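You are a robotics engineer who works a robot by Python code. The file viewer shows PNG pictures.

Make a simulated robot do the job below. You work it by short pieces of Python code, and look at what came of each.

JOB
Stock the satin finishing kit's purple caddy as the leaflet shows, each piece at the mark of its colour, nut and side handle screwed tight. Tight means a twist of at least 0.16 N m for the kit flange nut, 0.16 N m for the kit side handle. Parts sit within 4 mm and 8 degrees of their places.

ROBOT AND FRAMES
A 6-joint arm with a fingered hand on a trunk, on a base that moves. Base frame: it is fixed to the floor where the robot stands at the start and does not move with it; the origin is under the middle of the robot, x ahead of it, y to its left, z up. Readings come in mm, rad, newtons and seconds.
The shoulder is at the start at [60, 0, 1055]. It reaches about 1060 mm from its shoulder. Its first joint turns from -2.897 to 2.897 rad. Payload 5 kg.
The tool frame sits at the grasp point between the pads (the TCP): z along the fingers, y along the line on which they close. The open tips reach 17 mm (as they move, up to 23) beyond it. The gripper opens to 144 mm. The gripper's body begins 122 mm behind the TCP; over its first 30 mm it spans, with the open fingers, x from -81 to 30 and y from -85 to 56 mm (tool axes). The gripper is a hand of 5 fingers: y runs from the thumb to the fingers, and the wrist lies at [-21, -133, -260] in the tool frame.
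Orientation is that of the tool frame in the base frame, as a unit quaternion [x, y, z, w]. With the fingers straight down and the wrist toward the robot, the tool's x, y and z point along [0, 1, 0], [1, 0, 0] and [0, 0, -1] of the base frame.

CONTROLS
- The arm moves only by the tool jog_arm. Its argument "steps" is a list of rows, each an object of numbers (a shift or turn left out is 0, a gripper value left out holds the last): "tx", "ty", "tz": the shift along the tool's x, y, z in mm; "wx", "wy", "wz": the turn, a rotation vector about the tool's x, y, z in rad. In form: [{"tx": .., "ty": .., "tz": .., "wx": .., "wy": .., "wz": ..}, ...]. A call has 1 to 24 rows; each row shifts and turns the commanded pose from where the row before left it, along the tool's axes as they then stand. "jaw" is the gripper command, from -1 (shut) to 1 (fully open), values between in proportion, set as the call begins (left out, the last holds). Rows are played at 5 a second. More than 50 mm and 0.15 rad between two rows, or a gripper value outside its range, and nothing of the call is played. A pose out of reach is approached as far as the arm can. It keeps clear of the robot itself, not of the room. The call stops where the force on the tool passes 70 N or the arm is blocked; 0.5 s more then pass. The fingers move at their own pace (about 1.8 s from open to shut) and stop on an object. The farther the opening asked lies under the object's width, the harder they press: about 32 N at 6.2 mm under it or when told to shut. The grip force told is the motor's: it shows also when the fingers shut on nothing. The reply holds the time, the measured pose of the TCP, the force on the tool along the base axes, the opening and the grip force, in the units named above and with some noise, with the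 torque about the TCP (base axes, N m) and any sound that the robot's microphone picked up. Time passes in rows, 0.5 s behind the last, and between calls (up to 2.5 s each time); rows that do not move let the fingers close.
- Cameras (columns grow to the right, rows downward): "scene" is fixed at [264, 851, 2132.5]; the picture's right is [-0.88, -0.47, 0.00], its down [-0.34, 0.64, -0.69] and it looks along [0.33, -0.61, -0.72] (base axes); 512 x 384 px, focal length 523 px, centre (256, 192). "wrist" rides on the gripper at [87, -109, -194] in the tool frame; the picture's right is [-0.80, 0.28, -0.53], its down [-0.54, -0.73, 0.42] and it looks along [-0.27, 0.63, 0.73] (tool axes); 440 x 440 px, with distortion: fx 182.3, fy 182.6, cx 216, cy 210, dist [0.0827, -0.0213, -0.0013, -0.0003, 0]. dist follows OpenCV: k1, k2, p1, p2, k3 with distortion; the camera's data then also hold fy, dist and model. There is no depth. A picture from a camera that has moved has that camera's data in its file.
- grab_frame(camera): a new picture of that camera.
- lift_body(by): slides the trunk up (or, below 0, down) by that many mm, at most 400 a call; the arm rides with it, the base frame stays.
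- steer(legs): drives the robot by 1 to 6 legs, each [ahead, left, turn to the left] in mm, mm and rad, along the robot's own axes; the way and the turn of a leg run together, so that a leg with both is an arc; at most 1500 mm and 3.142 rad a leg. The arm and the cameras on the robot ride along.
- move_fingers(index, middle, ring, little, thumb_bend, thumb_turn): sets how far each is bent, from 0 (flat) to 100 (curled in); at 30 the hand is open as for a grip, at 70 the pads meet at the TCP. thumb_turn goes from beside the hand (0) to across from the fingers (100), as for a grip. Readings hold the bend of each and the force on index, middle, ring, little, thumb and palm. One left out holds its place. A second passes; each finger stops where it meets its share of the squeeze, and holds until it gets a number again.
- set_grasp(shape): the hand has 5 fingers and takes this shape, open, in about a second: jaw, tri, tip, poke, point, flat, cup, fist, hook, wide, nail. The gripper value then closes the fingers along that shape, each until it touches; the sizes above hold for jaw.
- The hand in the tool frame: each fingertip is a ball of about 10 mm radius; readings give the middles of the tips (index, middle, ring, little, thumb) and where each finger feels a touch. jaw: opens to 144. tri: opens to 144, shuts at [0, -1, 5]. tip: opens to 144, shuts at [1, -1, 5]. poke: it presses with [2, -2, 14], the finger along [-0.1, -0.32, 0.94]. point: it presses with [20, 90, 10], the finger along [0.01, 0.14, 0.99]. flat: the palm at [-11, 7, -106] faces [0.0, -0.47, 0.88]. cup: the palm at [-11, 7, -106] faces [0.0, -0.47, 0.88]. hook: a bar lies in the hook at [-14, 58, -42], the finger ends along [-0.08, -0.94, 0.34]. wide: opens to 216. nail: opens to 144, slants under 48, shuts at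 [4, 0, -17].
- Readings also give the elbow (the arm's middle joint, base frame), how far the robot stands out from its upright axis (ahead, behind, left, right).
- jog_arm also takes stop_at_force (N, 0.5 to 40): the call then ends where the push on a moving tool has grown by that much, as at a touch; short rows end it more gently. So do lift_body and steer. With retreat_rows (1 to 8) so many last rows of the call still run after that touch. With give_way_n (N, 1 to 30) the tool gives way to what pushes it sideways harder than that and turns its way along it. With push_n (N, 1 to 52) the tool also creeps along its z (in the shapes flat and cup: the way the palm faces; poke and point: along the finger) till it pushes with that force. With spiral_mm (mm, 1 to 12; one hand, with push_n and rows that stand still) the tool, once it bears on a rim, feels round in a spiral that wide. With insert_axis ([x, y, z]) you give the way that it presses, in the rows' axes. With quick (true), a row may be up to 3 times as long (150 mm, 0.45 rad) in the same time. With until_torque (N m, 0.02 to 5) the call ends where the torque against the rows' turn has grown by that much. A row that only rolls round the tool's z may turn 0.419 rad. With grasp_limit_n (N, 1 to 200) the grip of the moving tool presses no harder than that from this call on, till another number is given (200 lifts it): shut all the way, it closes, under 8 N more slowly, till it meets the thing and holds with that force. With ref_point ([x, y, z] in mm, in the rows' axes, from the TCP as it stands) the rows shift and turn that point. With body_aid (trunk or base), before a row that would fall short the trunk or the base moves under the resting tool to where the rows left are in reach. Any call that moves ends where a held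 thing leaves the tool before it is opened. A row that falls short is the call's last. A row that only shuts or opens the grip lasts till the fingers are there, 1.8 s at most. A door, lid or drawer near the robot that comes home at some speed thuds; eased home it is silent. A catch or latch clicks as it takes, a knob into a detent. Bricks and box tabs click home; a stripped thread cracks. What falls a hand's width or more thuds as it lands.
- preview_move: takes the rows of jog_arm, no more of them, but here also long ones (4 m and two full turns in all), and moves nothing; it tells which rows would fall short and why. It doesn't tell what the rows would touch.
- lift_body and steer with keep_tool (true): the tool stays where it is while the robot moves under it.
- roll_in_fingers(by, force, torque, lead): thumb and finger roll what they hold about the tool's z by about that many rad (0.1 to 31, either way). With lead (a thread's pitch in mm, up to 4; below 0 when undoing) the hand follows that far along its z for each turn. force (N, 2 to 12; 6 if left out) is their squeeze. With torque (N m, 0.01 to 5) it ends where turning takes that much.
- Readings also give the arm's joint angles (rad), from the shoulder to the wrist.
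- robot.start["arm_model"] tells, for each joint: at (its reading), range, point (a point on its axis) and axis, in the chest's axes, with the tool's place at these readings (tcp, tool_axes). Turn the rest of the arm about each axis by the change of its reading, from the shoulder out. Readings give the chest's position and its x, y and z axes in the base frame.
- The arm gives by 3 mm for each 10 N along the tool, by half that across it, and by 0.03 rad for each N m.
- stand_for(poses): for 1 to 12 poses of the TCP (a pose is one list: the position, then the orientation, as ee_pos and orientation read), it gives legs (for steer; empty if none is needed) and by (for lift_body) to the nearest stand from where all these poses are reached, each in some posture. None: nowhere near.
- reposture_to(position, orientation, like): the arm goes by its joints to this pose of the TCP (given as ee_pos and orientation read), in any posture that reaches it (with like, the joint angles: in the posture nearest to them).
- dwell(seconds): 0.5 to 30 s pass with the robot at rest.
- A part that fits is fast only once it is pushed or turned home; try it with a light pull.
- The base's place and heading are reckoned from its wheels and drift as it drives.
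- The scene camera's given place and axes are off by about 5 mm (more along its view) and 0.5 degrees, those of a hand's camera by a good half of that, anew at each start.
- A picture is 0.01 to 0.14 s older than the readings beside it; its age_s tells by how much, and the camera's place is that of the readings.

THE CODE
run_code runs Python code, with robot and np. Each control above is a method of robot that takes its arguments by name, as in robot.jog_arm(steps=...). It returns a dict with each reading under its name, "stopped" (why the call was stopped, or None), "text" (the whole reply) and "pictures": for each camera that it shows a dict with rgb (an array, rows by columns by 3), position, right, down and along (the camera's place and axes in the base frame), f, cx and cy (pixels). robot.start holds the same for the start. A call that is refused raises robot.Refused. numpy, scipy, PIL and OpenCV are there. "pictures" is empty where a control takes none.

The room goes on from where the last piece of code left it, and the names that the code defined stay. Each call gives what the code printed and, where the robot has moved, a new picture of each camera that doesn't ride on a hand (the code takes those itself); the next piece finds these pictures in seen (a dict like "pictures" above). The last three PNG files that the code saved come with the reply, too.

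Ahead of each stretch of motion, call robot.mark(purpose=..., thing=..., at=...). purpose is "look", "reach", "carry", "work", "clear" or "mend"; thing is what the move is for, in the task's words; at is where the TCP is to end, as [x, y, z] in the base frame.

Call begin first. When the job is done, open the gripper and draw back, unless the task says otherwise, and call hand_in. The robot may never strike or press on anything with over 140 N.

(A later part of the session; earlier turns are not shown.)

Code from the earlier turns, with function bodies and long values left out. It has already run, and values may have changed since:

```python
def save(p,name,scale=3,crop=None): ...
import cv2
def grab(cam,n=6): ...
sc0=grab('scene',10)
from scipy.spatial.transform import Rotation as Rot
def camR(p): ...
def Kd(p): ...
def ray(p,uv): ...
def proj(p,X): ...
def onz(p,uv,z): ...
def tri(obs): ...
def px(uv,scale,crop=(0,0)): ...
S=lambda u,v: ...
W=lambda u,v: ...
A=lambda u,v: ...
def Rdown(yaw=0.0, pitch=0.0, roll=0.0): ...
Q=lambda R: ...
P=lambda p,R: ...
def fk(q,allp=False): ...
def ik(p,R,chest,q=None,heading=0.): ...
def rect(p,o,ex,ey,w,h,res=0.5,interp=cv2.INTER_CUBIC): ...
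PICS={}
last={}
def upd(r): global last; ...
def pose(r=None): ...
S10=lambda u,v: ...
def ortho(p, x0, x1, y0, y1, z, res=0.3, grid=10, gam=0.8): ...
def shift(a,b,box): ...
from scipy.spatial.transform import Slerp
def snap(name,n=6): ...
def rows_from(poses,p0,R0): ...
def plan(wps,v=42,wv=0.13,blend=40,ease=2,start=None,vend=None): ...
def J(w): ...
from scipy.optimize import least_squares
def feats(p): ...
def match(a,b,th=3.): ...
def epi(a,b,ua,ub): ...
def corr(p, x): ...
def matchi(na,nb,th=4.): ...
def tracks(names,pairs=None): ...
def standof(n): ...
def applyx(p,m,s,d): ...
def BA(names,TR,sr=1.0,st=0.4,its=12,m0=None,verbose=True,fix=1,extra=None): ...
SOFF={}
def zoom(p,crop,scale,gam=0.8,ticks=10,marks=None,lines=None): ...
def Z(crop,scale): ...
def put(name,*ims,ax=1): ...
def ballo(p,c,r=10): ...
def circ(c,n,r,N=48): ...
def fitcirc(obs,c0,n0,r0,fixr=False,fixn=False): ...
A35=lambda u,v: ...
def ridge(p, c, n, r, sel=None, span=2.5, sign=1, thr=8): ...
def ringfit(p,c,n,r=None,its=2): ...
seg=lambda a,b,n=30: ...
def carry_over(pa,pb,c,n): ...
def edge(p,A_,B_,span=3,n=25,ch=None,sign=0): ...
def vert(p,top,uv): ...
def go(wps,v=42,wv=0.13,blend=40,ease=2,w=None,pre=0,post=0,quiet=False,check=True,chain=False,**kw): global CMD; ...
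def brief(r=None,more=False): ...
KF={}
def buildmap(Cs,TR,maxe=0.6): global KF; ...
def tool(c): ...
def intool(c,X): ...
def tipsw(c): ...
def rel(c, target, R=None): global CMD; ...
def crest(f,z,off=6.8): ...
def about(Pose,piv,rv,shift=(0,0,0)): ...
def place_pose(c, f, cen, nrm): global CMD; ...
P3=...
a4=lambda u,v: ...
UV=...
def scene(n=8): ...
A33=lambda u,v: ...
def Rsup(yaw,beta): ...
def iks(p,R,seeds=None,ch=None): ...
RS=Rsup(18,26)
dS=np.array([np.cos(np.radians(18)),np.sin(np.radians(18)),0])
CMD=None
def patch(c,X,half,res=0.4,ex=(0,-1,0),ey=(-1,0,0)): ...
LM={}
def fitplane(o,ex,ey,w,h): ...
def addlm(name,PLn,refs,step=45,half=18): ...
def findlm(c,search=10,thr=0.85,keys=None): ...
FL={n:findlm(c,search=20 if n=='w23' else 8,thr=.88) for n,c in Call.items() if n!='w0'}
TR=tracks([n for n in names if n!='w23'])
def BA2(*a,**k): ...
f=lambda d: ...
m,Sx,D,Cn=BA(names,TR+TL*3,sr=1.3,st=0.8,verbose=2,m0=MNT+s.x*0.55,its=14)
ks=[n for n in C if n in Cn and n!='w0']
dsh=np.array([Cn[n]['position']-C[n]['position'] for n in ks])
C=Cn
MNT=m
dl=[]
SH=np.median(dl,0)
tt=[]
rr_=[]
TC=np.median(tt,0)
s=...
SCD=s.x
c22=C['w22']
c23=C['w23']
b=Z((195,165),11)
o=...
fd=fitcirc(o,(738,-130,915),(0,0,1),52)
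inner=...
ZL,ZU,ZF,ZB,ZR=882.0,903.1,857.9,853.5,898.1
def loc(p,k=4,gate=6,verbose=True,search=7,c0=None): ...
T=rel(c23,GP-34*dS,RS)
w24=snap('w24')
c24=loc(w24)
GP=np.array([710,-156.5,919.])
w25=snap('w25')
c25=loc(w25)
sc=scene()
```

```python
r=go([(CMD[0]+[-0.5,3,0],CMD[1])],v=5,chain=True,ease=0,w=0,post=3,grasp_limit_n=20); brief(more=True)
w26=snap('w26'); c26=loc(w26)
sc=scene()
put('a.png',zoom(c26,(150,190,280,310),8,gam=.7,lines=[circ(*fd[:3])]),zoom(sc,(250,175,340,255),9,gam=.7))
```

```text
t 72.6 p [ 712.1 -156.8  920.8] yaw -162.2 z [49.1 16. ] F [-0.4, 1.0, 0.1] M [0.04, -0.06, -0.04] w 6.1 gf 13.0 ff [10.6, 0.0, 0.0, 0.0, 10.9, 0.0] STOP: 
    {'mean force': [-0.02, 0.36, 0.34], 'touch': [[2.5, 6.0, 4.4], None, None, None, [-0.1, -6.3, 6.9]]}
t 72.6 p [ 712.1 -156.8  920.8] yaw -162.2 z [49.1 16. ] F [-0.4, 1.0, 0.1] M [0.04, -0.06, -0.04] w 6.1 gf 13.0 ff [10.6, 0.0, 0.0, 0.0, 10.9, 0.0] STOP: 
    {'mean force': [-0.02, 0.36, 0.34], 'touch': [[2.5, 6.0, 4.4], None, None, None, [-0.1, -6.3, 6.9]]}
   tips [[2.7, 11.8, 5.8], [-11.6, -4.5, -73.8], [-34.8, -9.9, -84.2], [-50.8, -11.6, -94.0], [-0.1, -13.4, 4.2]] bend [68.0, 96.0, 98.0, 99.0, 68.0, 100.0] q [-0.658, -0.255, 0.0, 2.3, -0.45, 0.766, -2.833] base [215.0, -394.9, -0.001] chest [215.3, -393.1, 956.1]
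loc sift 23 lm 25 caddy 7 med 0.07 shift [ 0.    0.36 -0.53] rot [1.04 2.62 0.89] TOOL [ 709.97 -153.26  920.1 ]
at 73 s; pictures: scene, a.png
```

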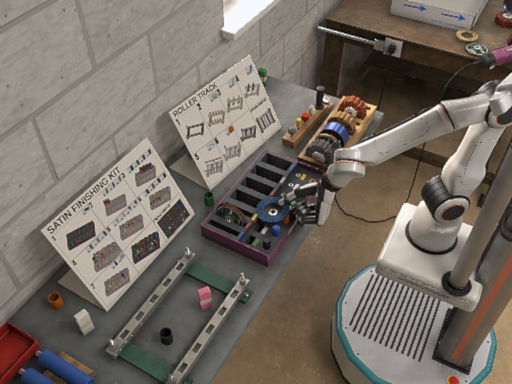

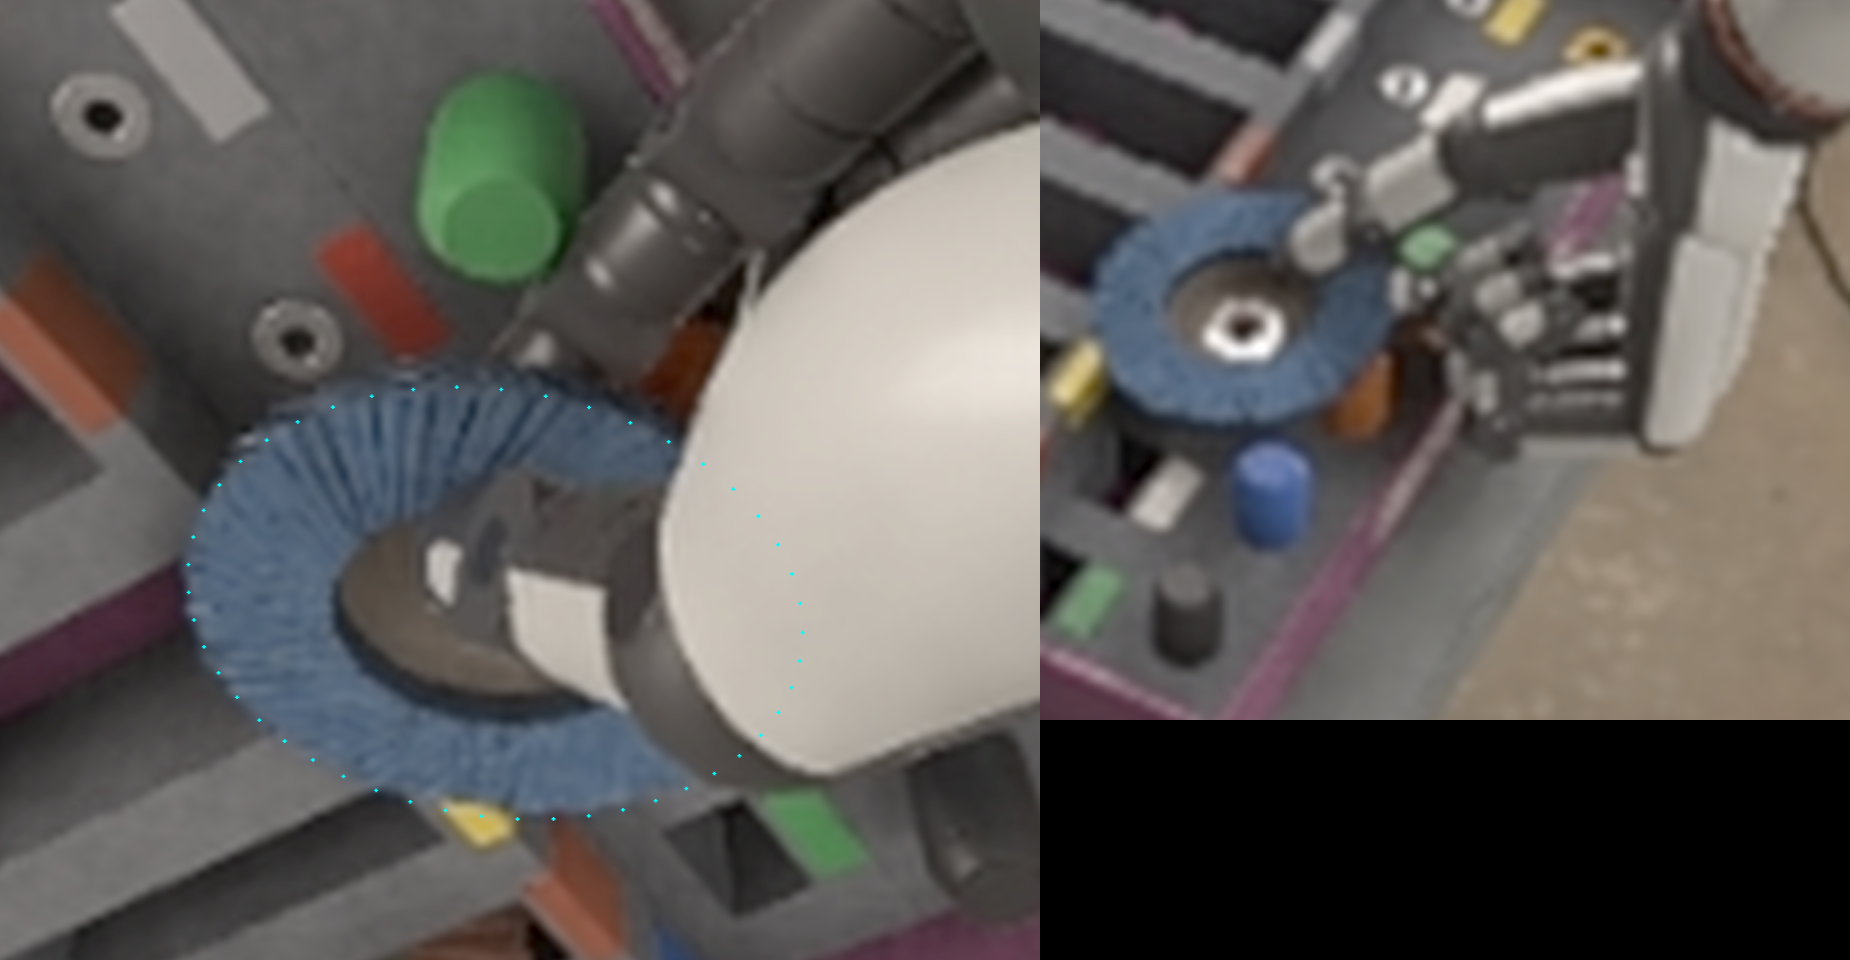

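```python
robot.mark(purpose='mend',thing='blue disc',at=[702,-156,975])
r=go([(CMD[0]+[-8,0,55],CMD[1])],v=12,chain=True,ease=2); brief(more=True)
w27=snap('w27'); c27=loc(w27)
sc=scene()
put('a.png',zoom(c27,(150,190,280,310),8,gam=.7),zoom(sc,(250,165,340,245),9,gam=.7))
```

```text
t 74.3 p [ 702.7 -156.   974.3] yaw -161.9 z [48.9 15.8] F [-0.1, -0.7, -0.7] M [-0.03, 0.02, -0.01] w 6.8 gf 20.2 ff [18.3, 0.0, 0.0, 0.0, 17.1, 0.1] STOP: 
    {'touch': [[1.1, 4.9, 4.7], None, None, None, [0.6, -5.8, 5.0]]}
t 74.3 p [ 702.7 -156.   974.3] yaw -161.9 z [48.9 15.8] F [-0.1, -0.7, -0.7] M [-0.03, 0.02, -0.01] w 6.8 gf 20.2 ff [18.3, 0.0, 0.0, 0.0, 17.1, 0.1] STOP: 
    {'touch': [[1.1, 4.9, 4.7], None, None, None, [0.6, -5.8, 5.0]]}
   tips [[1.7, 11.6, 5.9], [-11.6, -2.7, -82.9], [-34.7, -5.4, -92.9], [-51.6, -7.6, -99.6], [-0.1, -13.4, 4.2]] bend [69.0, 100.0, 100.0, 100.0, 68.0, 100.0] q [-0.674, -0.325, 0.0, 2.22, -0.471, 0.949, -2.92] base [215.0, -394.9, -0.001] chest [215.3, -393.1, 956.1]
loc sift 31 lm 33 caddy 7 med 0.06 shift [-0.82  0.06 -0.09] rot [ 0.87  2.51 -0.08] TOOL [ 701.33 -153.07  974.61]
at 74 s; pictures: scene, a.png
```

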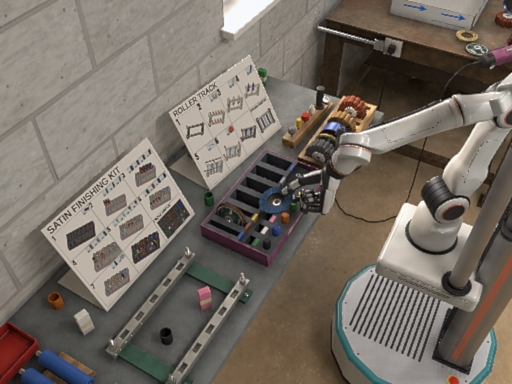

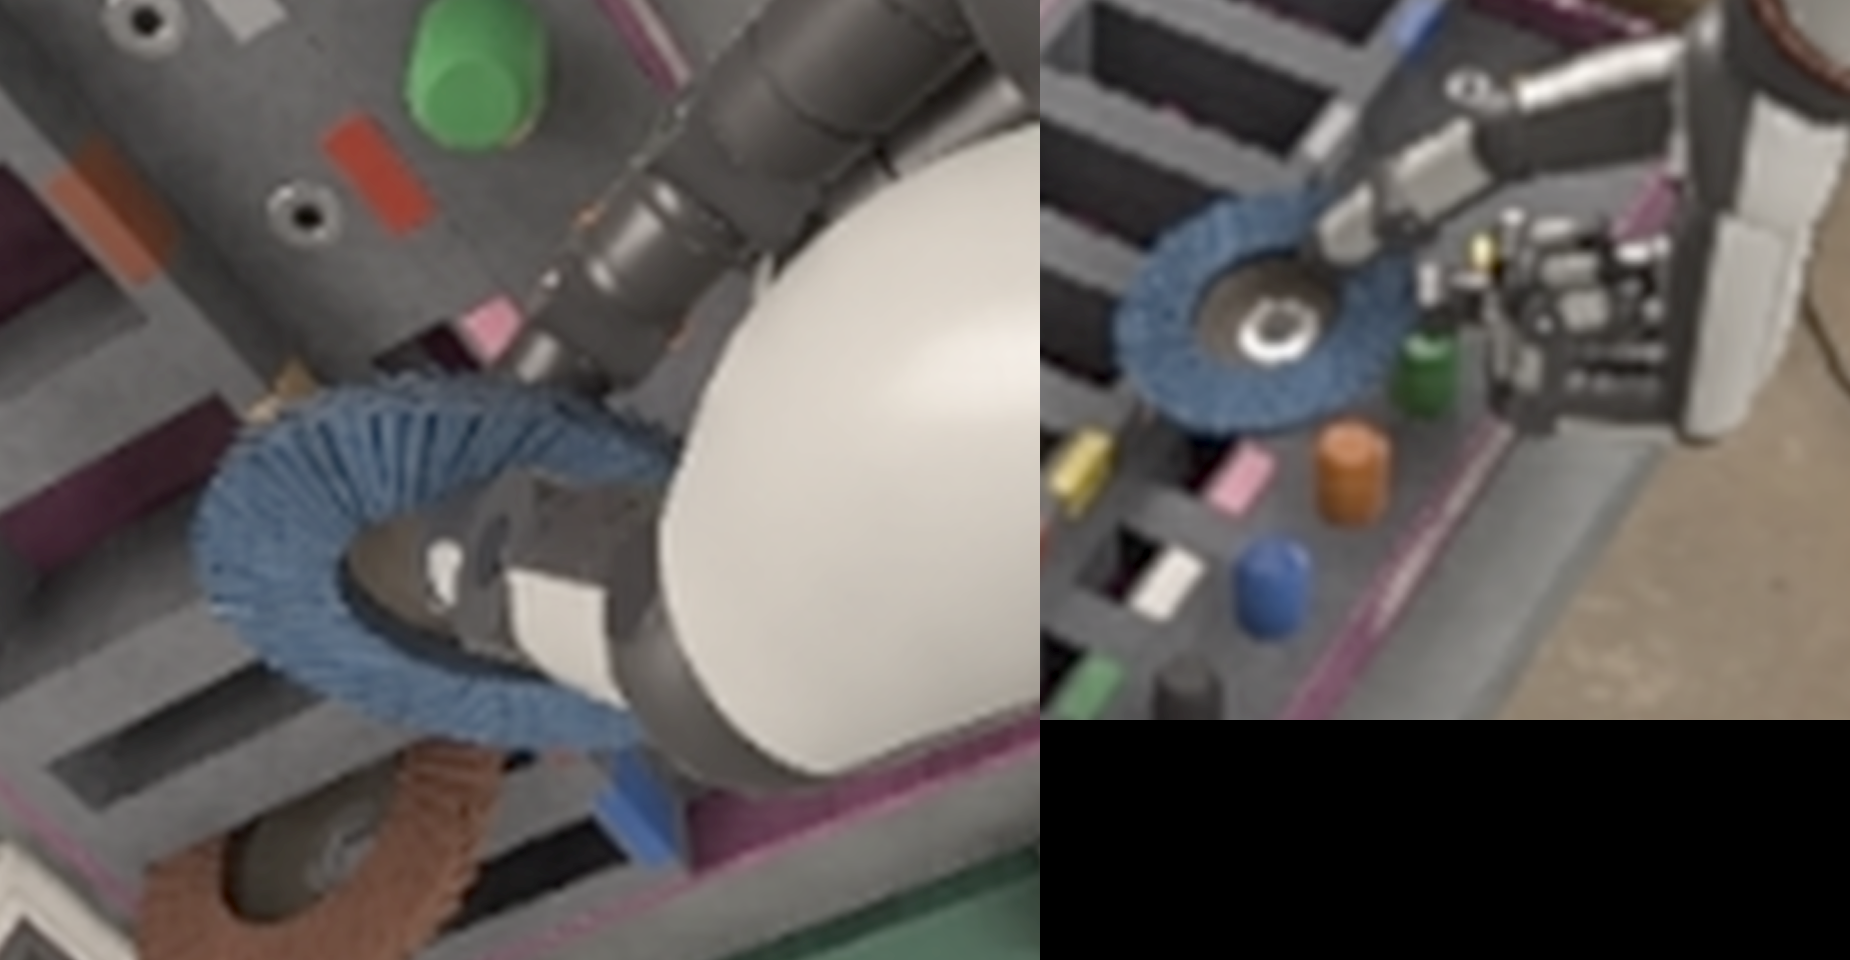

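```python
a=Z((150,190),8); b=Z((250,165),9)
o=[(c27,[a(*u) for u in [(192,545),(225,455),(205,600),(270,675),(400,730),(560,752),(300,410),(420,395),(560,425)]]),(sc,[b(u-1040,v) for u,v in [(1115,340),(1150,250),(1230,200),(1290,190),(1160,410),(1250,432),(1340,400),(1405,330)]])]
f27=fitcirc(o,(736,-130,960),(.4,0.1,.9),52.4,fixr=True); print(f27)
inn=fitcirc([(c27,[a(*u) for u in [(340,565),(355,530),(400,512),(360,620),(430,662),(500,677)]]),(sc,[b(u-1040,v) for u,v in [(1195,320),(1225,270),(1280,250),(1230,365),(1290,365),(1335,320)]])],f27[0],f27[1],26.8,fixr=True); print(inn)
print(intool(c27,f27[0]),f27[1]@tool(c27)[1],intool(c27,inn[0]),inn[1]@tool(c27)[1])
put('a.png',zoom(c27,(150,190,280,310),8,gam=.7,lines=[circ(*f27[:3]),circ(*inn[:3])]),zoom(sc,(250,165,340,245),9,gam=.7,lines=[circ(*f27[:3])]))
for nm,e in {'s1L':((798,8.4,ZU),(858,6.8,ZU)),'s1R':((798,-11.5,ZU),(878,-13.5,ZU)),'s1F':((787,5,ZU),(786.5,-8,ZU)),'s1B':((895.5,3,ZU),(895,-10,ZU))}.items():
    print(nm,[np.median(edge(C[n],*e,n=14),0) for n in('w7','w8','w22')])
put('b.png',ortho(C['w7'],760,920,-400,40,ZU,0.3),ortho(C['w23'],760,920,-400,40,ZU,0.3),ortho(C['w22'],760,920,-400,40,ZU,0.3),ax=0)
```

```text
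(array([ 731.34, -129.56,  964.24]), array([0.21, 0.13, 0.97]), np.float64(52.40579118550326), np.float64(1.3132641410233228))
(array([ 728.97, -129.6 ,  964.84]), array([0.19, 0.14, 0.97]), np.float64(26.799702066459833), np.float64(0.8127833975248184))
[-13.04  -6.49  36.73] [-0.06 -0.98 -0.21] [-13.75  -6.04  34.43] [-0.08 -0.97 -0.23]
s1L [array([828.22,   7.99, 903.1 ]), array([828.01,   7.71, 903.1 ]), array([827.98,   7.54, 903.1 ])]
s1R [array([838.03, -12.37, 903.1 ]), array([838.  , -12.66, 903.1 ]), array([837.94, -12.75, 903.1 ])]
s1F [array([786.35,  -1.68, 903.1 ]), array([786.47,  -1.5 , 903.1 ]), array([786.37,  -1.62, 903.1 ])]
s1B [array([895.03,  -3.58, 903.1 ]), array([895.08,  -3.49, 903.1 ]), array([895.08,  -3.51, 903.1 ])]
at 74 s; pictures: a.png, b.png
```

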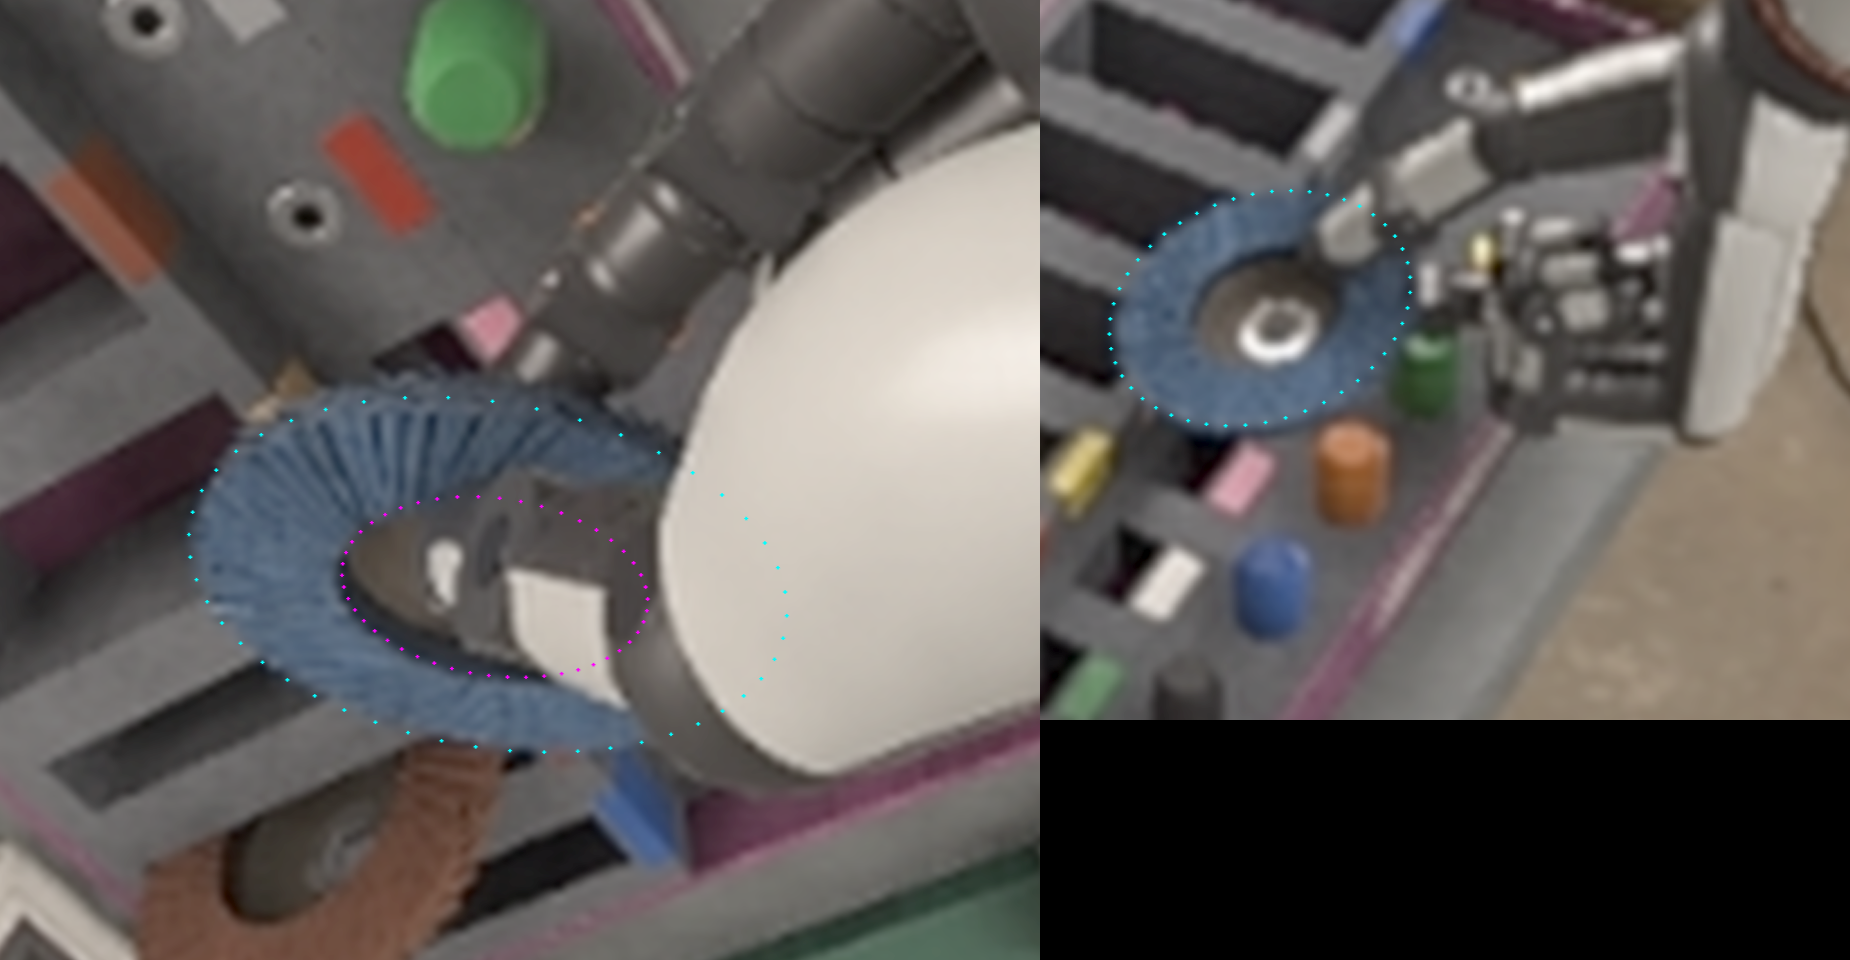

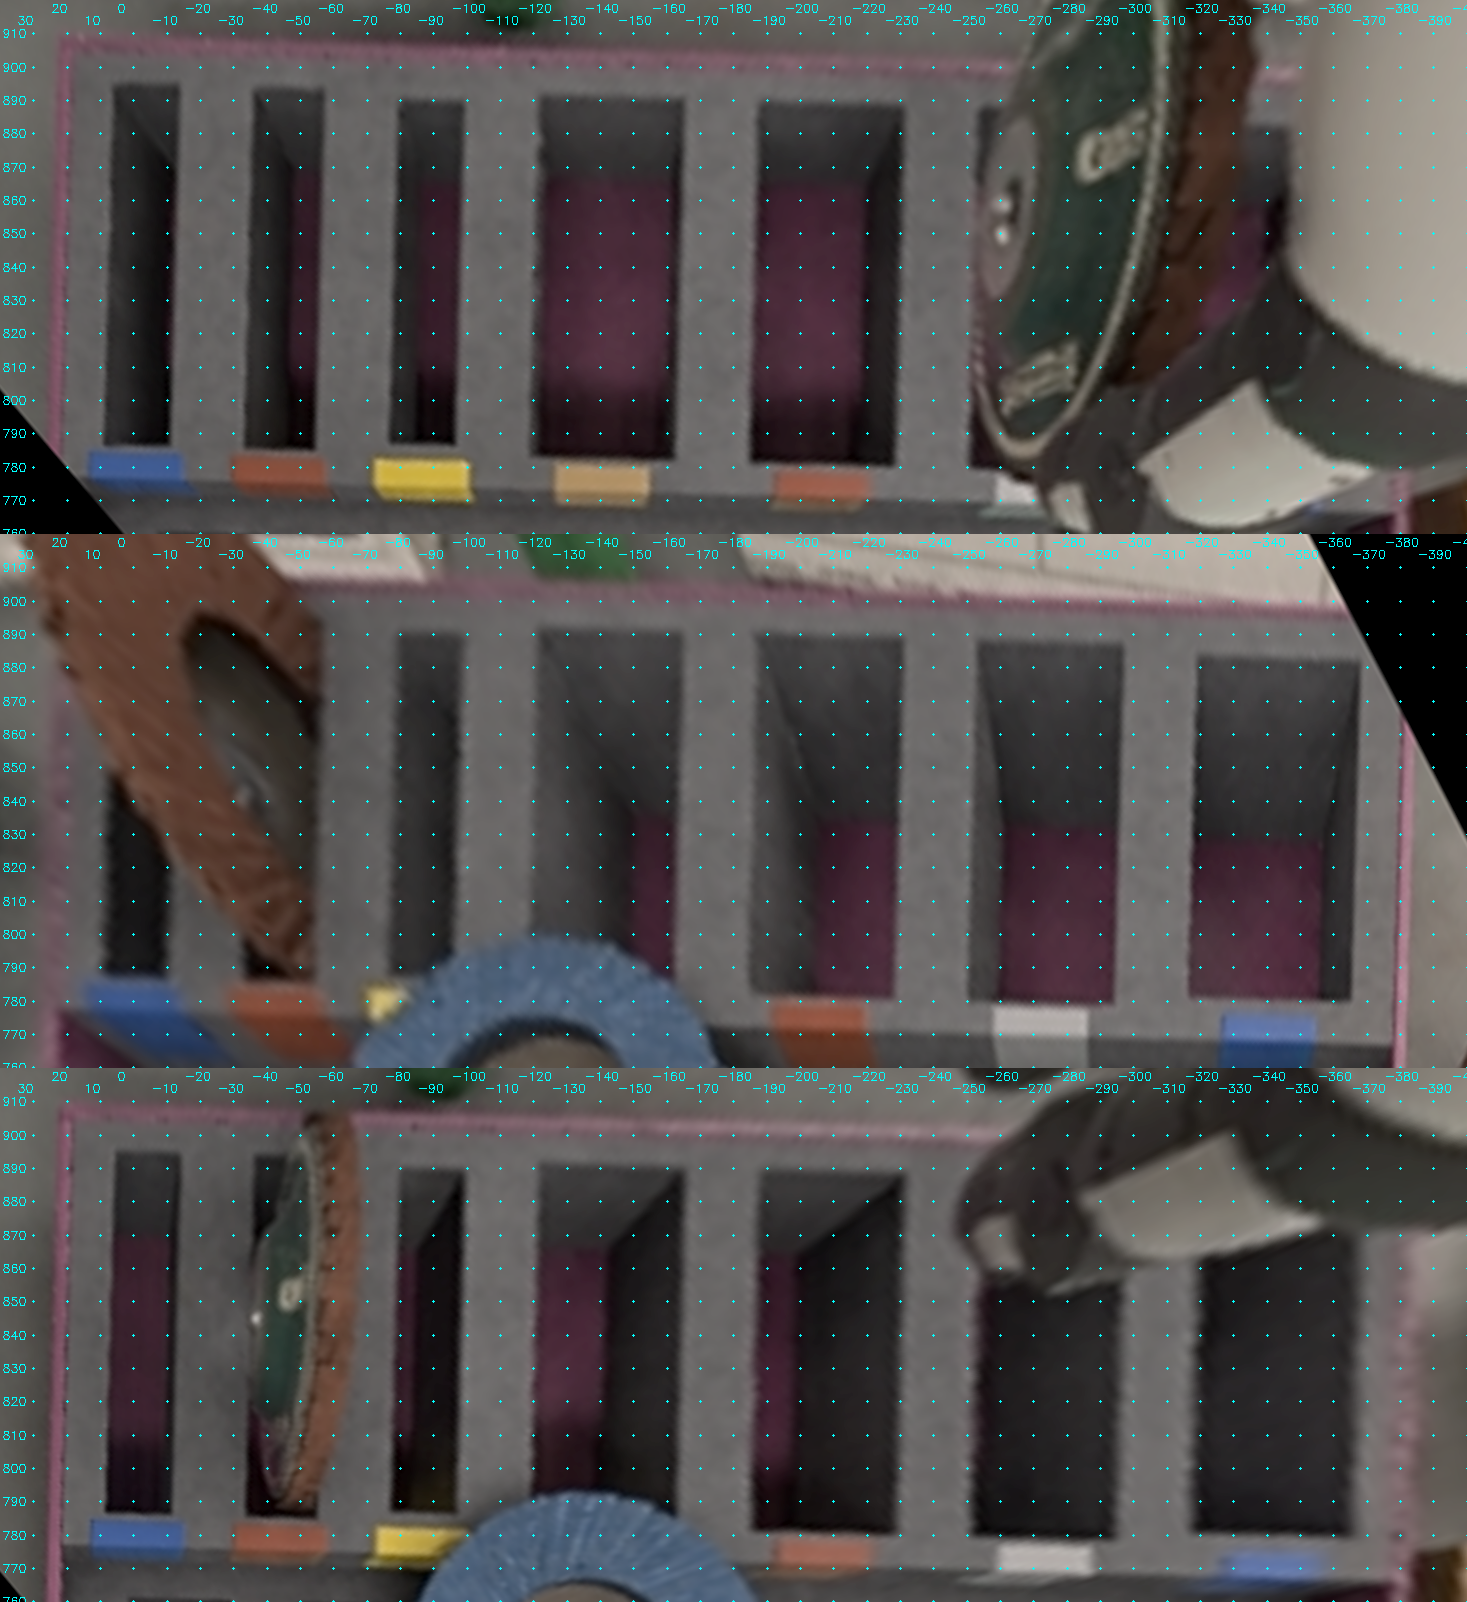

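```python
def Rfrom(n_tool,n_w,z_hint):
    # tool orientation that maps n_tool to n_w with the tool's z nearest to z_hint
    n_tool=np.array(n_tool,float);n_w=np.array(n_w,float)
    return Rot.align_vectors([n_w/np.linalg.norm(n_w),z_hint],[n_tool/np.linalg.norm(n_tool),[0,0,1.]],weights=[np.inf,1])[0].as_matrix()
nt=np.array([-0.05,-0.985,-0.15]); ct=np.array([-13.3,-9.5,35.6])
NF=np.array([-0.029,-1,0.02])
RV=Rfrom(nt,NF,[0,0,-1.]); print(RV)
tp=np.array([840.7,-9.6,968])-RV@ct; print(tp)
T=rel(c27,tp,RV)
mid=Slerp([0,1],Rot.from_matrix([CMD[1],T[1]]))
wp=[(CMD[0]+[15,10,70],mid(.25).as_matrix()),(np.array([790,-50,1075.]),mid(.8).as_matrix()),(T[0]+[0,0,55],T[1]),T]
rows,ps=plan(wp,v=30,wv=.12,blend=25,start=CMD); print(len(rows))
q=np.array(last['joint angles'])
for p,R in ps[::2]:
    q,e=ik(p,R,np.array(last['chest position']),q); dc=circ(p+R@ct,R@nt,53); i=dc[:,2].argmin(); print(p,q,round(e,1),'disc low',dc[i])
print(robot.preview_move(steps=rows[:24])['text'][:200])
```

```text
[[-1.    0.08  0.  ]
 [ 0.08  0.99  0.13]
 [ 0.01  0.13 -0.99]]
[ 828.06   -3.8  1004.62]
23
[ 704.31 -155.53  980.84] [-0.67 -0.32  0.    2.2  -0.46  0.98 -2.91] 0.0 disc low [ 782.04 -114.07  957.14]
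[ 709.52 -152.06 1005.14] [-0.64 -0.26  0.    2.06 -0.41  1.13 -2.87] 0.0 disc low [ 791.46 -132.94  975.75]
[ 716.39 -146.82 1033.06] [-0.6  -0.19  0.    1.89 -0.36  1.3  -2.82] 0.0 disc low [ 794.42 -147.61  994.9 ]
[ 726.86 -134.54 1048.38] [-0.57 -0.09  0.    1.73 -0.31  1.43 -2.72] 0.0 disc low [ 797.3  -147.13 1000.75]
[ 739.98 -117.1  1054.77] [-0.53  0.01  0.    1.59 -0.24  1.52 -2.6 ] 0.0 disc low [ 801.25 -136.58  997.81]
[ 753.56  -98.88 1060.26] [-0.5   0.12  0.    1.45 -0.17  1.59 -2.47] 0.0 disc low [ 804.93 -121.52  994.67]
[ 767.14  -80.67 1065.75] [-0.46  0.21  0.    1.33 -0.1   1.64 -2.32] 0.0 disc low [ 808.51 -103.44  992.56]
[ 780.78  -62.51 1070.86] [-0.43  0.29  0.    1.23 -0.01  1.66 -2.15] 0.0 disc low [812.63 -82.95 991.33]
[ 796.78  -43.06 1071.64] [-0.4   0.36  0.    1.15  0.09  1.64 -1.97] 0.0 disc low [820.08 -59.32 987.15]
[ 817.18  -20.76 1065.12] [-0.38  0.44  0.    1.09  0.2   1.58 -1.78] 0.0 disc low [833.31 -31.62 977.06]
[ 830.01   -6.96 1034.75] [-0.37  0.47  0.    1.15  0.31  1.47 -1.69] 0.0 disc low [842.54 -14.29 945.15]
[ 830.01   -6.96 1005.99] [-0.37  0.47  0.    1.22  0.35  1.4  -1.71] 0.0 disc low [842.54 -14.29 916.4 ]
every row is in reach
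fingertips at the last pose, as now bent (base frame): [[829.0, 4.0, 1002.0], [842.0, -22.0, 1087.0], [864.0, -28.0, 1097.0], [881.0, -32.0, 1103.0], [829.0, -21.0, 1000.0]]
at 74 s; pictures: scene
```

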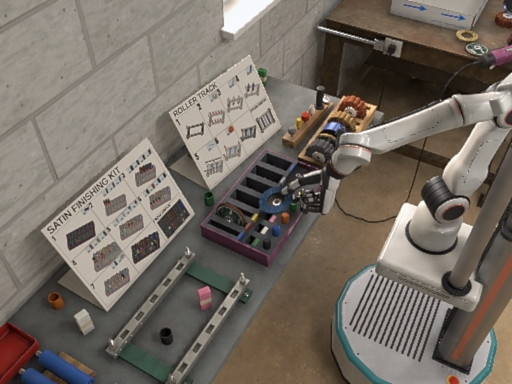

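```python
robot.mark(purpose='carry',thing='blue disc',at=T[0].round(1).tolist())
r=go(wp,v=30,wv=.12,blend=25,chain=True); brief(more=True)
w28=snap('w28'); c28=loc(w28,search=10); sc=scene()
pt,Rt=tool(c28); f0=(pt+Rt@ct,Rt@nt,52.4)
put('a.png',zoom(c28,(130,170,290,340),7,gam=.7,lines=[circ(*f0)]),zoom(sc,(195,160,275,250),9,gam=.7,lines=[circ(*f0)]))
```

```text
t 80.0 p [ 831.2   -7.8 1004.3] yaw 85.8 z [0.  7.3] F [0.5, 0.0, -0.4] M [0.02, -0.01, 0.0] w 6.2 gf 20.0 ff [16.9, 0.1, 0.0, 0.0, 16.2, 0.1] STOP: 
    {'touch': [[2.8, 4.7, 4.4], None, None, None, [2.4, -4.6, 5.0]]}
t 80.0 p [ 831.2   -7.8 1004.3] yaw 85.8 z [0.  7.3] F [0.5, 0.0, -0.4] M [0.02, -0.01, 0.0] w 6.2 gf 20.0 ff [16.9, 0.1, 0.0, 0.0, 16.2, 0.1] STOP: 
    {'touch': [[2.8, 4.7, 4.4], None, None, None, [2.4, -4.6, 5.0]]}
   tips [[4.4, 11.7, 6.8], [-11.6, -2.7, -82.9], [-34.7, -5.4, -92.9], [-51.6, -7.6, -99.6], [1.1, -12.9, 4.9]] bend [69.0, 100.0, 100.0, 100.0, 68.0, 100.0] q [-0.372, 0.466, 0.0, 1.218, 0.349, 1.405, -1.719] base [215.0, -394.9, -0.001] chest [216.3, -393.4, 955.3]
loc sift 16 lm 8 caddy 3 med 0.04 shift [1.01 0.01 1.37] rot [ 0.04 -2.25  1.47] TOOL [ 833.04   -6.   1004.54]
at 80 s; pictures: scene, a.png
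```

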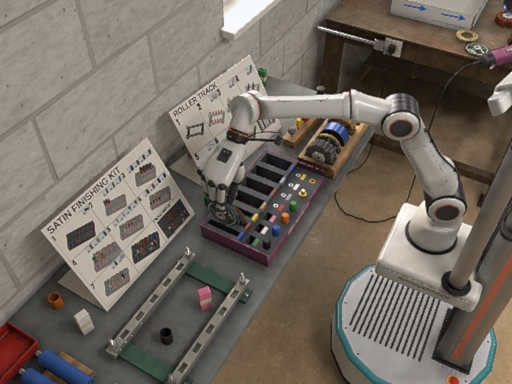

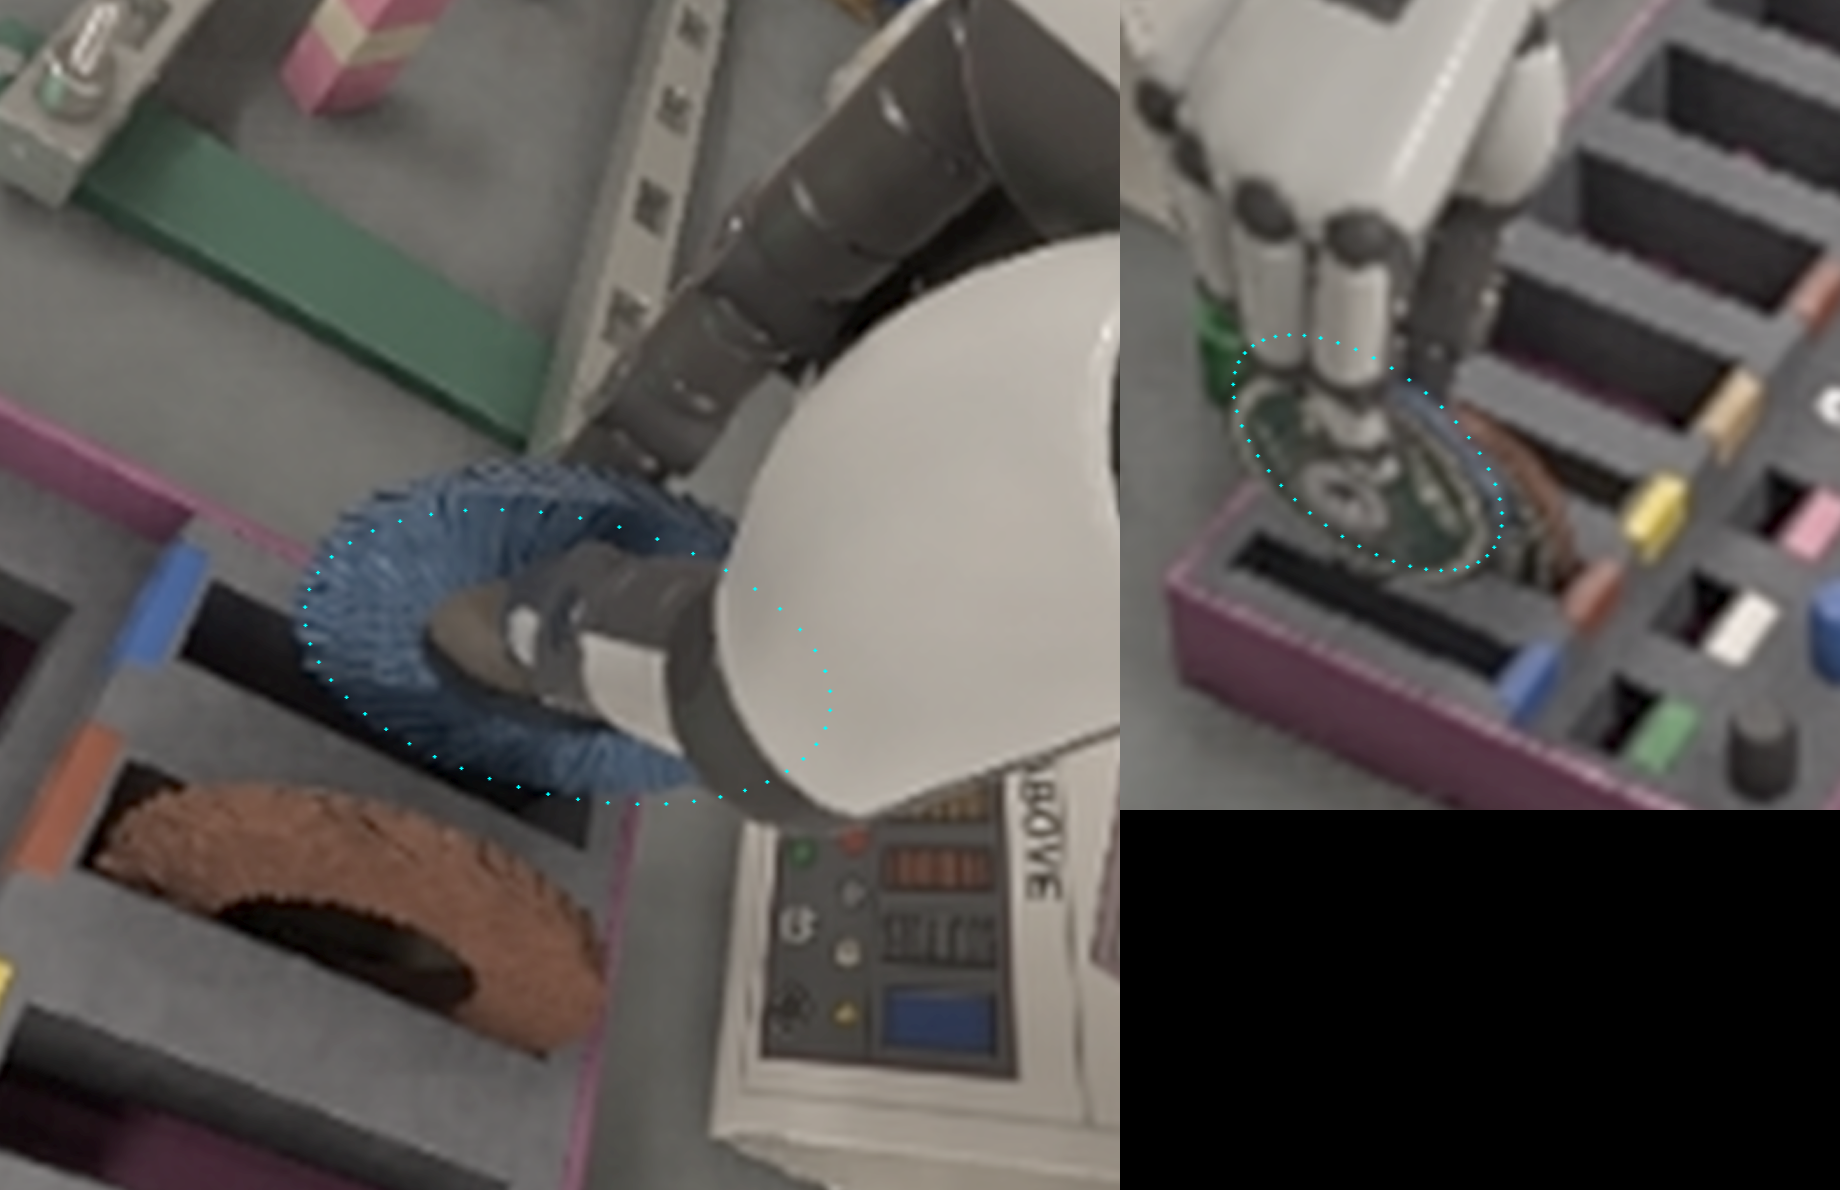

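```python
def fitmulti(obs,c0,n0,extra=None,fixn=False,free=None):
    # obs: (cam, uvs, offset along n, radius, weight)
    n0=np.array(n0,float);n0/=np.linalg.norm(n0);e1=np.cross(n0,[0,0,1.] if abs(n0[2])<.9 else [1,0,0]);e1/=np.linalg.norm(e1);e2=np.cross(n0,e1)
    def nn(x): n=n0+x[3]*e1+x[4]*e2; return n/np.linalg.norm(n)
    def f(x):
        n=nn(x);out=[]
        for p,uvs,off,r,wt in obs:
            U=proj(p,circ(x[:3]+off*n,n,r,720))
            for u in uvs:
                i=np.argmin(((U-u)**2).sum(1));t=U[(i+1)%720]-U[i-1];t/=np.linalg.norm(t);d=u-U[i];out.append(wt*(t[0]*d[1]-t[1]*d[0]))
        return np.r_[out,x[3:5]*(1000 if fixn else .5),extra(x[:3],n) if extra else []]
    s=least_squares(f,np.r_[c0,0,0],x_scale=[1,1,1,.02,.02],loss='soft_l1',f_scale=.5)
    return s.x[:3],nn(s.x),np.round(s.fun,1)
a=Z((130,170),7); b=Z((195,160),9)
outer=[a(*u) for u in [(297,625),(315,562),(330,690),(430,755),(520,785),(620,795),(690,782)]]
inn_=[a(*u) for u in [(424,632),(442,599),(480,583),(448,682),(520,709),(590,720)]]
rg=[b(u-1120,v) for u,v in [(1238,415),(1265,385),(1262,485),(1380,572),(1440,582),(1483,540),(1452,462),(1405,415)]]
ob=[(c28,outer,0,52.4,1),(c28,inn_,0,26.8,1),(sc,rg,-10.5,45.2,1)]
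f28=fitmulti(ob,*f0[:2]); print(f28,intool(c28,f28[0]),f28[1]@Rt)
g=fitmulti(ob[:2],*f0[:2]); print(g,intool(c28,g[0]),g[1]@Rt)
put('a.png',zoom(c28,(160,220,270,300),9,gam=.7,lines=[circ(f28[0],f28[1],52.4),circ(f28[0],f28[1],26.8)]),zoom(sc,(200,190,250,240),15,gam=.7,lines=[circ(f28[0]-10.5*f28[1],f28[1],45.2),seg((895,5.7,ZU),(786.5,8.8,ZU))]))
# the red disc in the same picture, as a reference
ro=[a(*u) for u in [(100,860),(130,818),(200,800),(300,800),(400,830),(500,885),(570,950),(603,1005)]]
ri=[a(*u) for u in [(222,915),(270,900),(350,905),(430,935),(475,985)]]
fr=fitmulti([(c28,ro,0,52.4,1),(c28,ri,0,26.8,1)],(839,-53,911),NF); print('red',fr)
print([onz(c28,a(*u),ZU) for u in [(213,582),(178,657),(585,850),(128,760),(80,868),(545,1060)]])
```

```text
(array([842.52, -10.52, 970.57]), array([ 0.02, -1.  ,  0.07]), array([-0.3, -0.7,  0.1,  0.2,  0.7,  0.9,  0.1, -0.1,  0.3, -0. , -0.2, -1.5, -1.2,  0.1,  0.2, -0.3, -0.8, -1.2, -0.9, -0.7, -1. , -0. , -0. ])) [-10.15  -8.    33.13] [-0.09 -0.98 -0.2 ]
(array([843.72,  -8.63, 968.38]), array([ 0.01, -0.99,  0.1 ]), array([ 0.1, -0.3,  0.1, -0.2,  0.3,  0.7,  0.1,  0.2,  0.2, -0.4, -0.1, -1.5, -1.1, -0. , -0. ])) [-11.22  -6.31  35.54] [-0.09 -0.97 -0.23]
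red (array([838.01, -61.64, 920.5 ]), array([-0.19, -0.97,  0.14]), array([-0.2,  0.6, -0.2,  0.2,  0.1,  0. , -0.2, -0.3,  0.2, -1.1, -0.5,  0.8,  0.6,  0.1, -0.1]))
[array([787.14,   8.53, 903.1 ]), array([786.76, -10.2 , 903.1 ]), array([894.96, -13.34, 903.1 ]), array([785.96, -33.23, 903.1 ]), array([786.03, -54.12, 903.1 ]), array([893.65, -57.15, 903.1 ])]
at 80 s; pictures: a.png
```

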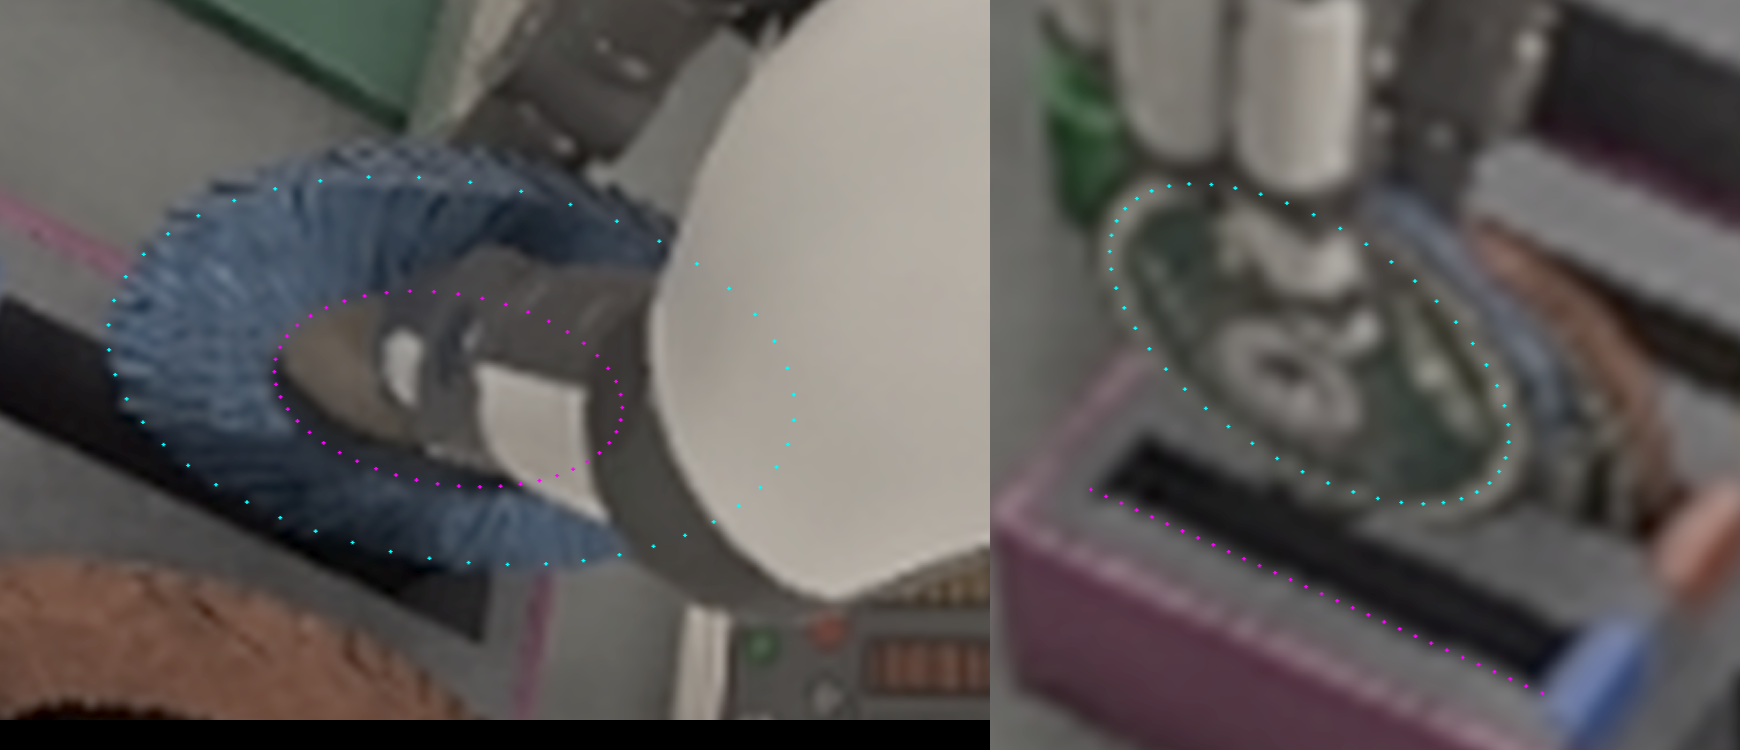

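```python
def onplane(p,uv,o,n):
    v=ray(p,uv); return p['position']+v*((np.array(o)-p['position'])@n)/(v@n)
p27,R27=tool(c27); b=Z((250,165),9)
for u,v in [(1310,245),(1340,225),(1375,215),(1420,190),(1470,155),(1520,125),(1600,110),(1680,90)]:
    print('thumb axis',(onplane(sc,b(u-1040,v),p27,R27[:,0])-p27)@R27)
c=c28; pt,Rt=tool(c); a=Z((130,170),7)
for u,v in [(545,625),(590,625),(640,650),(700,670),(780,690)]:
    print('wrist view',(onplane(c,a(u,v),pt,Rt[:,0])-pt)@Rt)
for u,v in [(510,660),(545,705),(600,715),(660,755),(700,785),(760,815),(850,815)]:
    print('wrist view outer',(onplane(c,a(u,v),pt,Rt[:,0])-pt)@Rt)
for u,v in [(600,470),(670,400),(760,300),(870,180)]:
    print('index',(onplane(c,a(u,v),pt+5*Rt[:,0],Rt[:,0])-pt)@Rt)
```

```text
thumb axis [  0.   -16.71  14.75]
thumb axis [  0.   -22.66   0.84]
thumb axis [  0.   -23.71 -12.59]
thumb axis [  0.   -30.31 -32.  ]
thumb axis [  0.   -40.58 -54.52]
thumb axis [  0.   -48.56 -75.72]
thumb axis [   0.    -47.38 -103.33]
thumb axis [   0.    -48.29 -131.34]
wrist view [-0.   -9.61 20.68]
wrist view [ -0.   -14.43   1.95]
wrist view [  0.   -24.05 -18.45]
wrist view [ -0.   -31.73 -37.65]
wrist view [ -0.   -38.97 -57.94]
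wrist view outer [  0.   -14.35  30.96]
wrist view outer [  0.   -27.8    9.09]
wrist view outer [ -0.   -33.6  -11.79]
wrist view outer [  0.   -43.5  -32.94]
wrist view outer [  0.   -49.43 -44.82]
wrist view outer [ -0.   -55.06 -59.18]
wrist view outer [ -0.   -57.01 -75.46]
index [ 5.   18.2   9.02]
index [  5.    26.39 -11.09]
index [  5.    39.11 -33.71]
index [  5.    52.83 -59.22]
at 80 s; pictures: none, as the robot has not moved
```

```python
fb=(np.array([843,-9.6,969.5]),np.array([0.015,-0.997,0.08])/np.linalg.norm([0.015,-0.997,0.08]))
NF=np.array([-0.029,-1,0.03])
T1=place_pose(c28,fb,(840.7,-8.7,964),NF)
T2=(T1[0]+[0,0,-26],T1[1])
T3=about(T2,T2[0]+T2[1][:,2]*5,np.array([-1,0.029,0])*10,(0,0,-20))
T4=(T3[0]+[0,0,-12],T3[1])
print(T1[0],T4[0],T4[1][:,2])
robot.mark(purpose='carry',thing='blue disc',at=(T4[0]+[0,0,4]).round(1).tolist())
r=go([T1,T2,T3,T4],v=5,wv=.05,blend=2,ease=0,chain=True,stop_at_force=4); brief(more=True)
w29=snap('w29'); c29=loc(w29); sc=scene()
put('a.png',zoom(c29,(130,170,290,340),7,gam=.7),zoom(sc,(195,160,275,250),9,gam=.7))
```

```text
[ 827.74   -7.38 1000.61] [827.76  -6.51 942.69] [ 0.01  0.   -1.  ]
t 81.5 p [828.   -8.5 992.2] yaw 83.2 z [0.7 9.9] F [0.8, -0.3, -0.3] M [-0.02, 0.01, 0.03] w 6.2 gf 20.2 ff [17.9, 0.0, 0.1, 0.0, 16.9, 0.0] STOP: stopped in row 5: the force on the tool changed by as much as was asked; the commanded pos
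    {'touch': [[3.1, 4.8, 5.2], None, None, None, [1.8, -5.4, 5.9]]}
t 81.5 p [828.   -8.5 992.2] yaw 83.2 z [0.7 9.9] F [0.8, -0.3, -0.3] M [-0.02, 0.01, 0.03] w 6.2 gf 20.2 ff [17.9, 0.0, 0.1, 0.0, 16.9, 0.0] STOP: stopped in row 5: the force on the tool changed by as much as was asked; the commanded pos
    {'touch': [[3.1, 4.8, 5.2], None, None, None, [1.8, -5.4, 5.9]]}
   tips [[4.4, 11.7, 6.8], [-11.6, -2.7, -82.9], [-34.7, -5.4, -92.9], [-51.6, -7.6, -99.6], [2.3, -12.9, 3.3]] bend [69.0, 100.0, 100.0, 100.0, 68.0, 100.0] q [-0.36, 0.426, 0.0, 1.326, 0.452, 1.304, -1.731] base [215.0, -394.9, -0.001] chest [216.2, -393.5, 955.2]
loc sift 14 lm 7 caddy 3 med 0.04 shift [ 0.66 -1.78  0.19] rot [0.55 0.88 2.51] TOOL [830.9   -6.27 991.81]
at 82 s; pictures: scene, a.png
```

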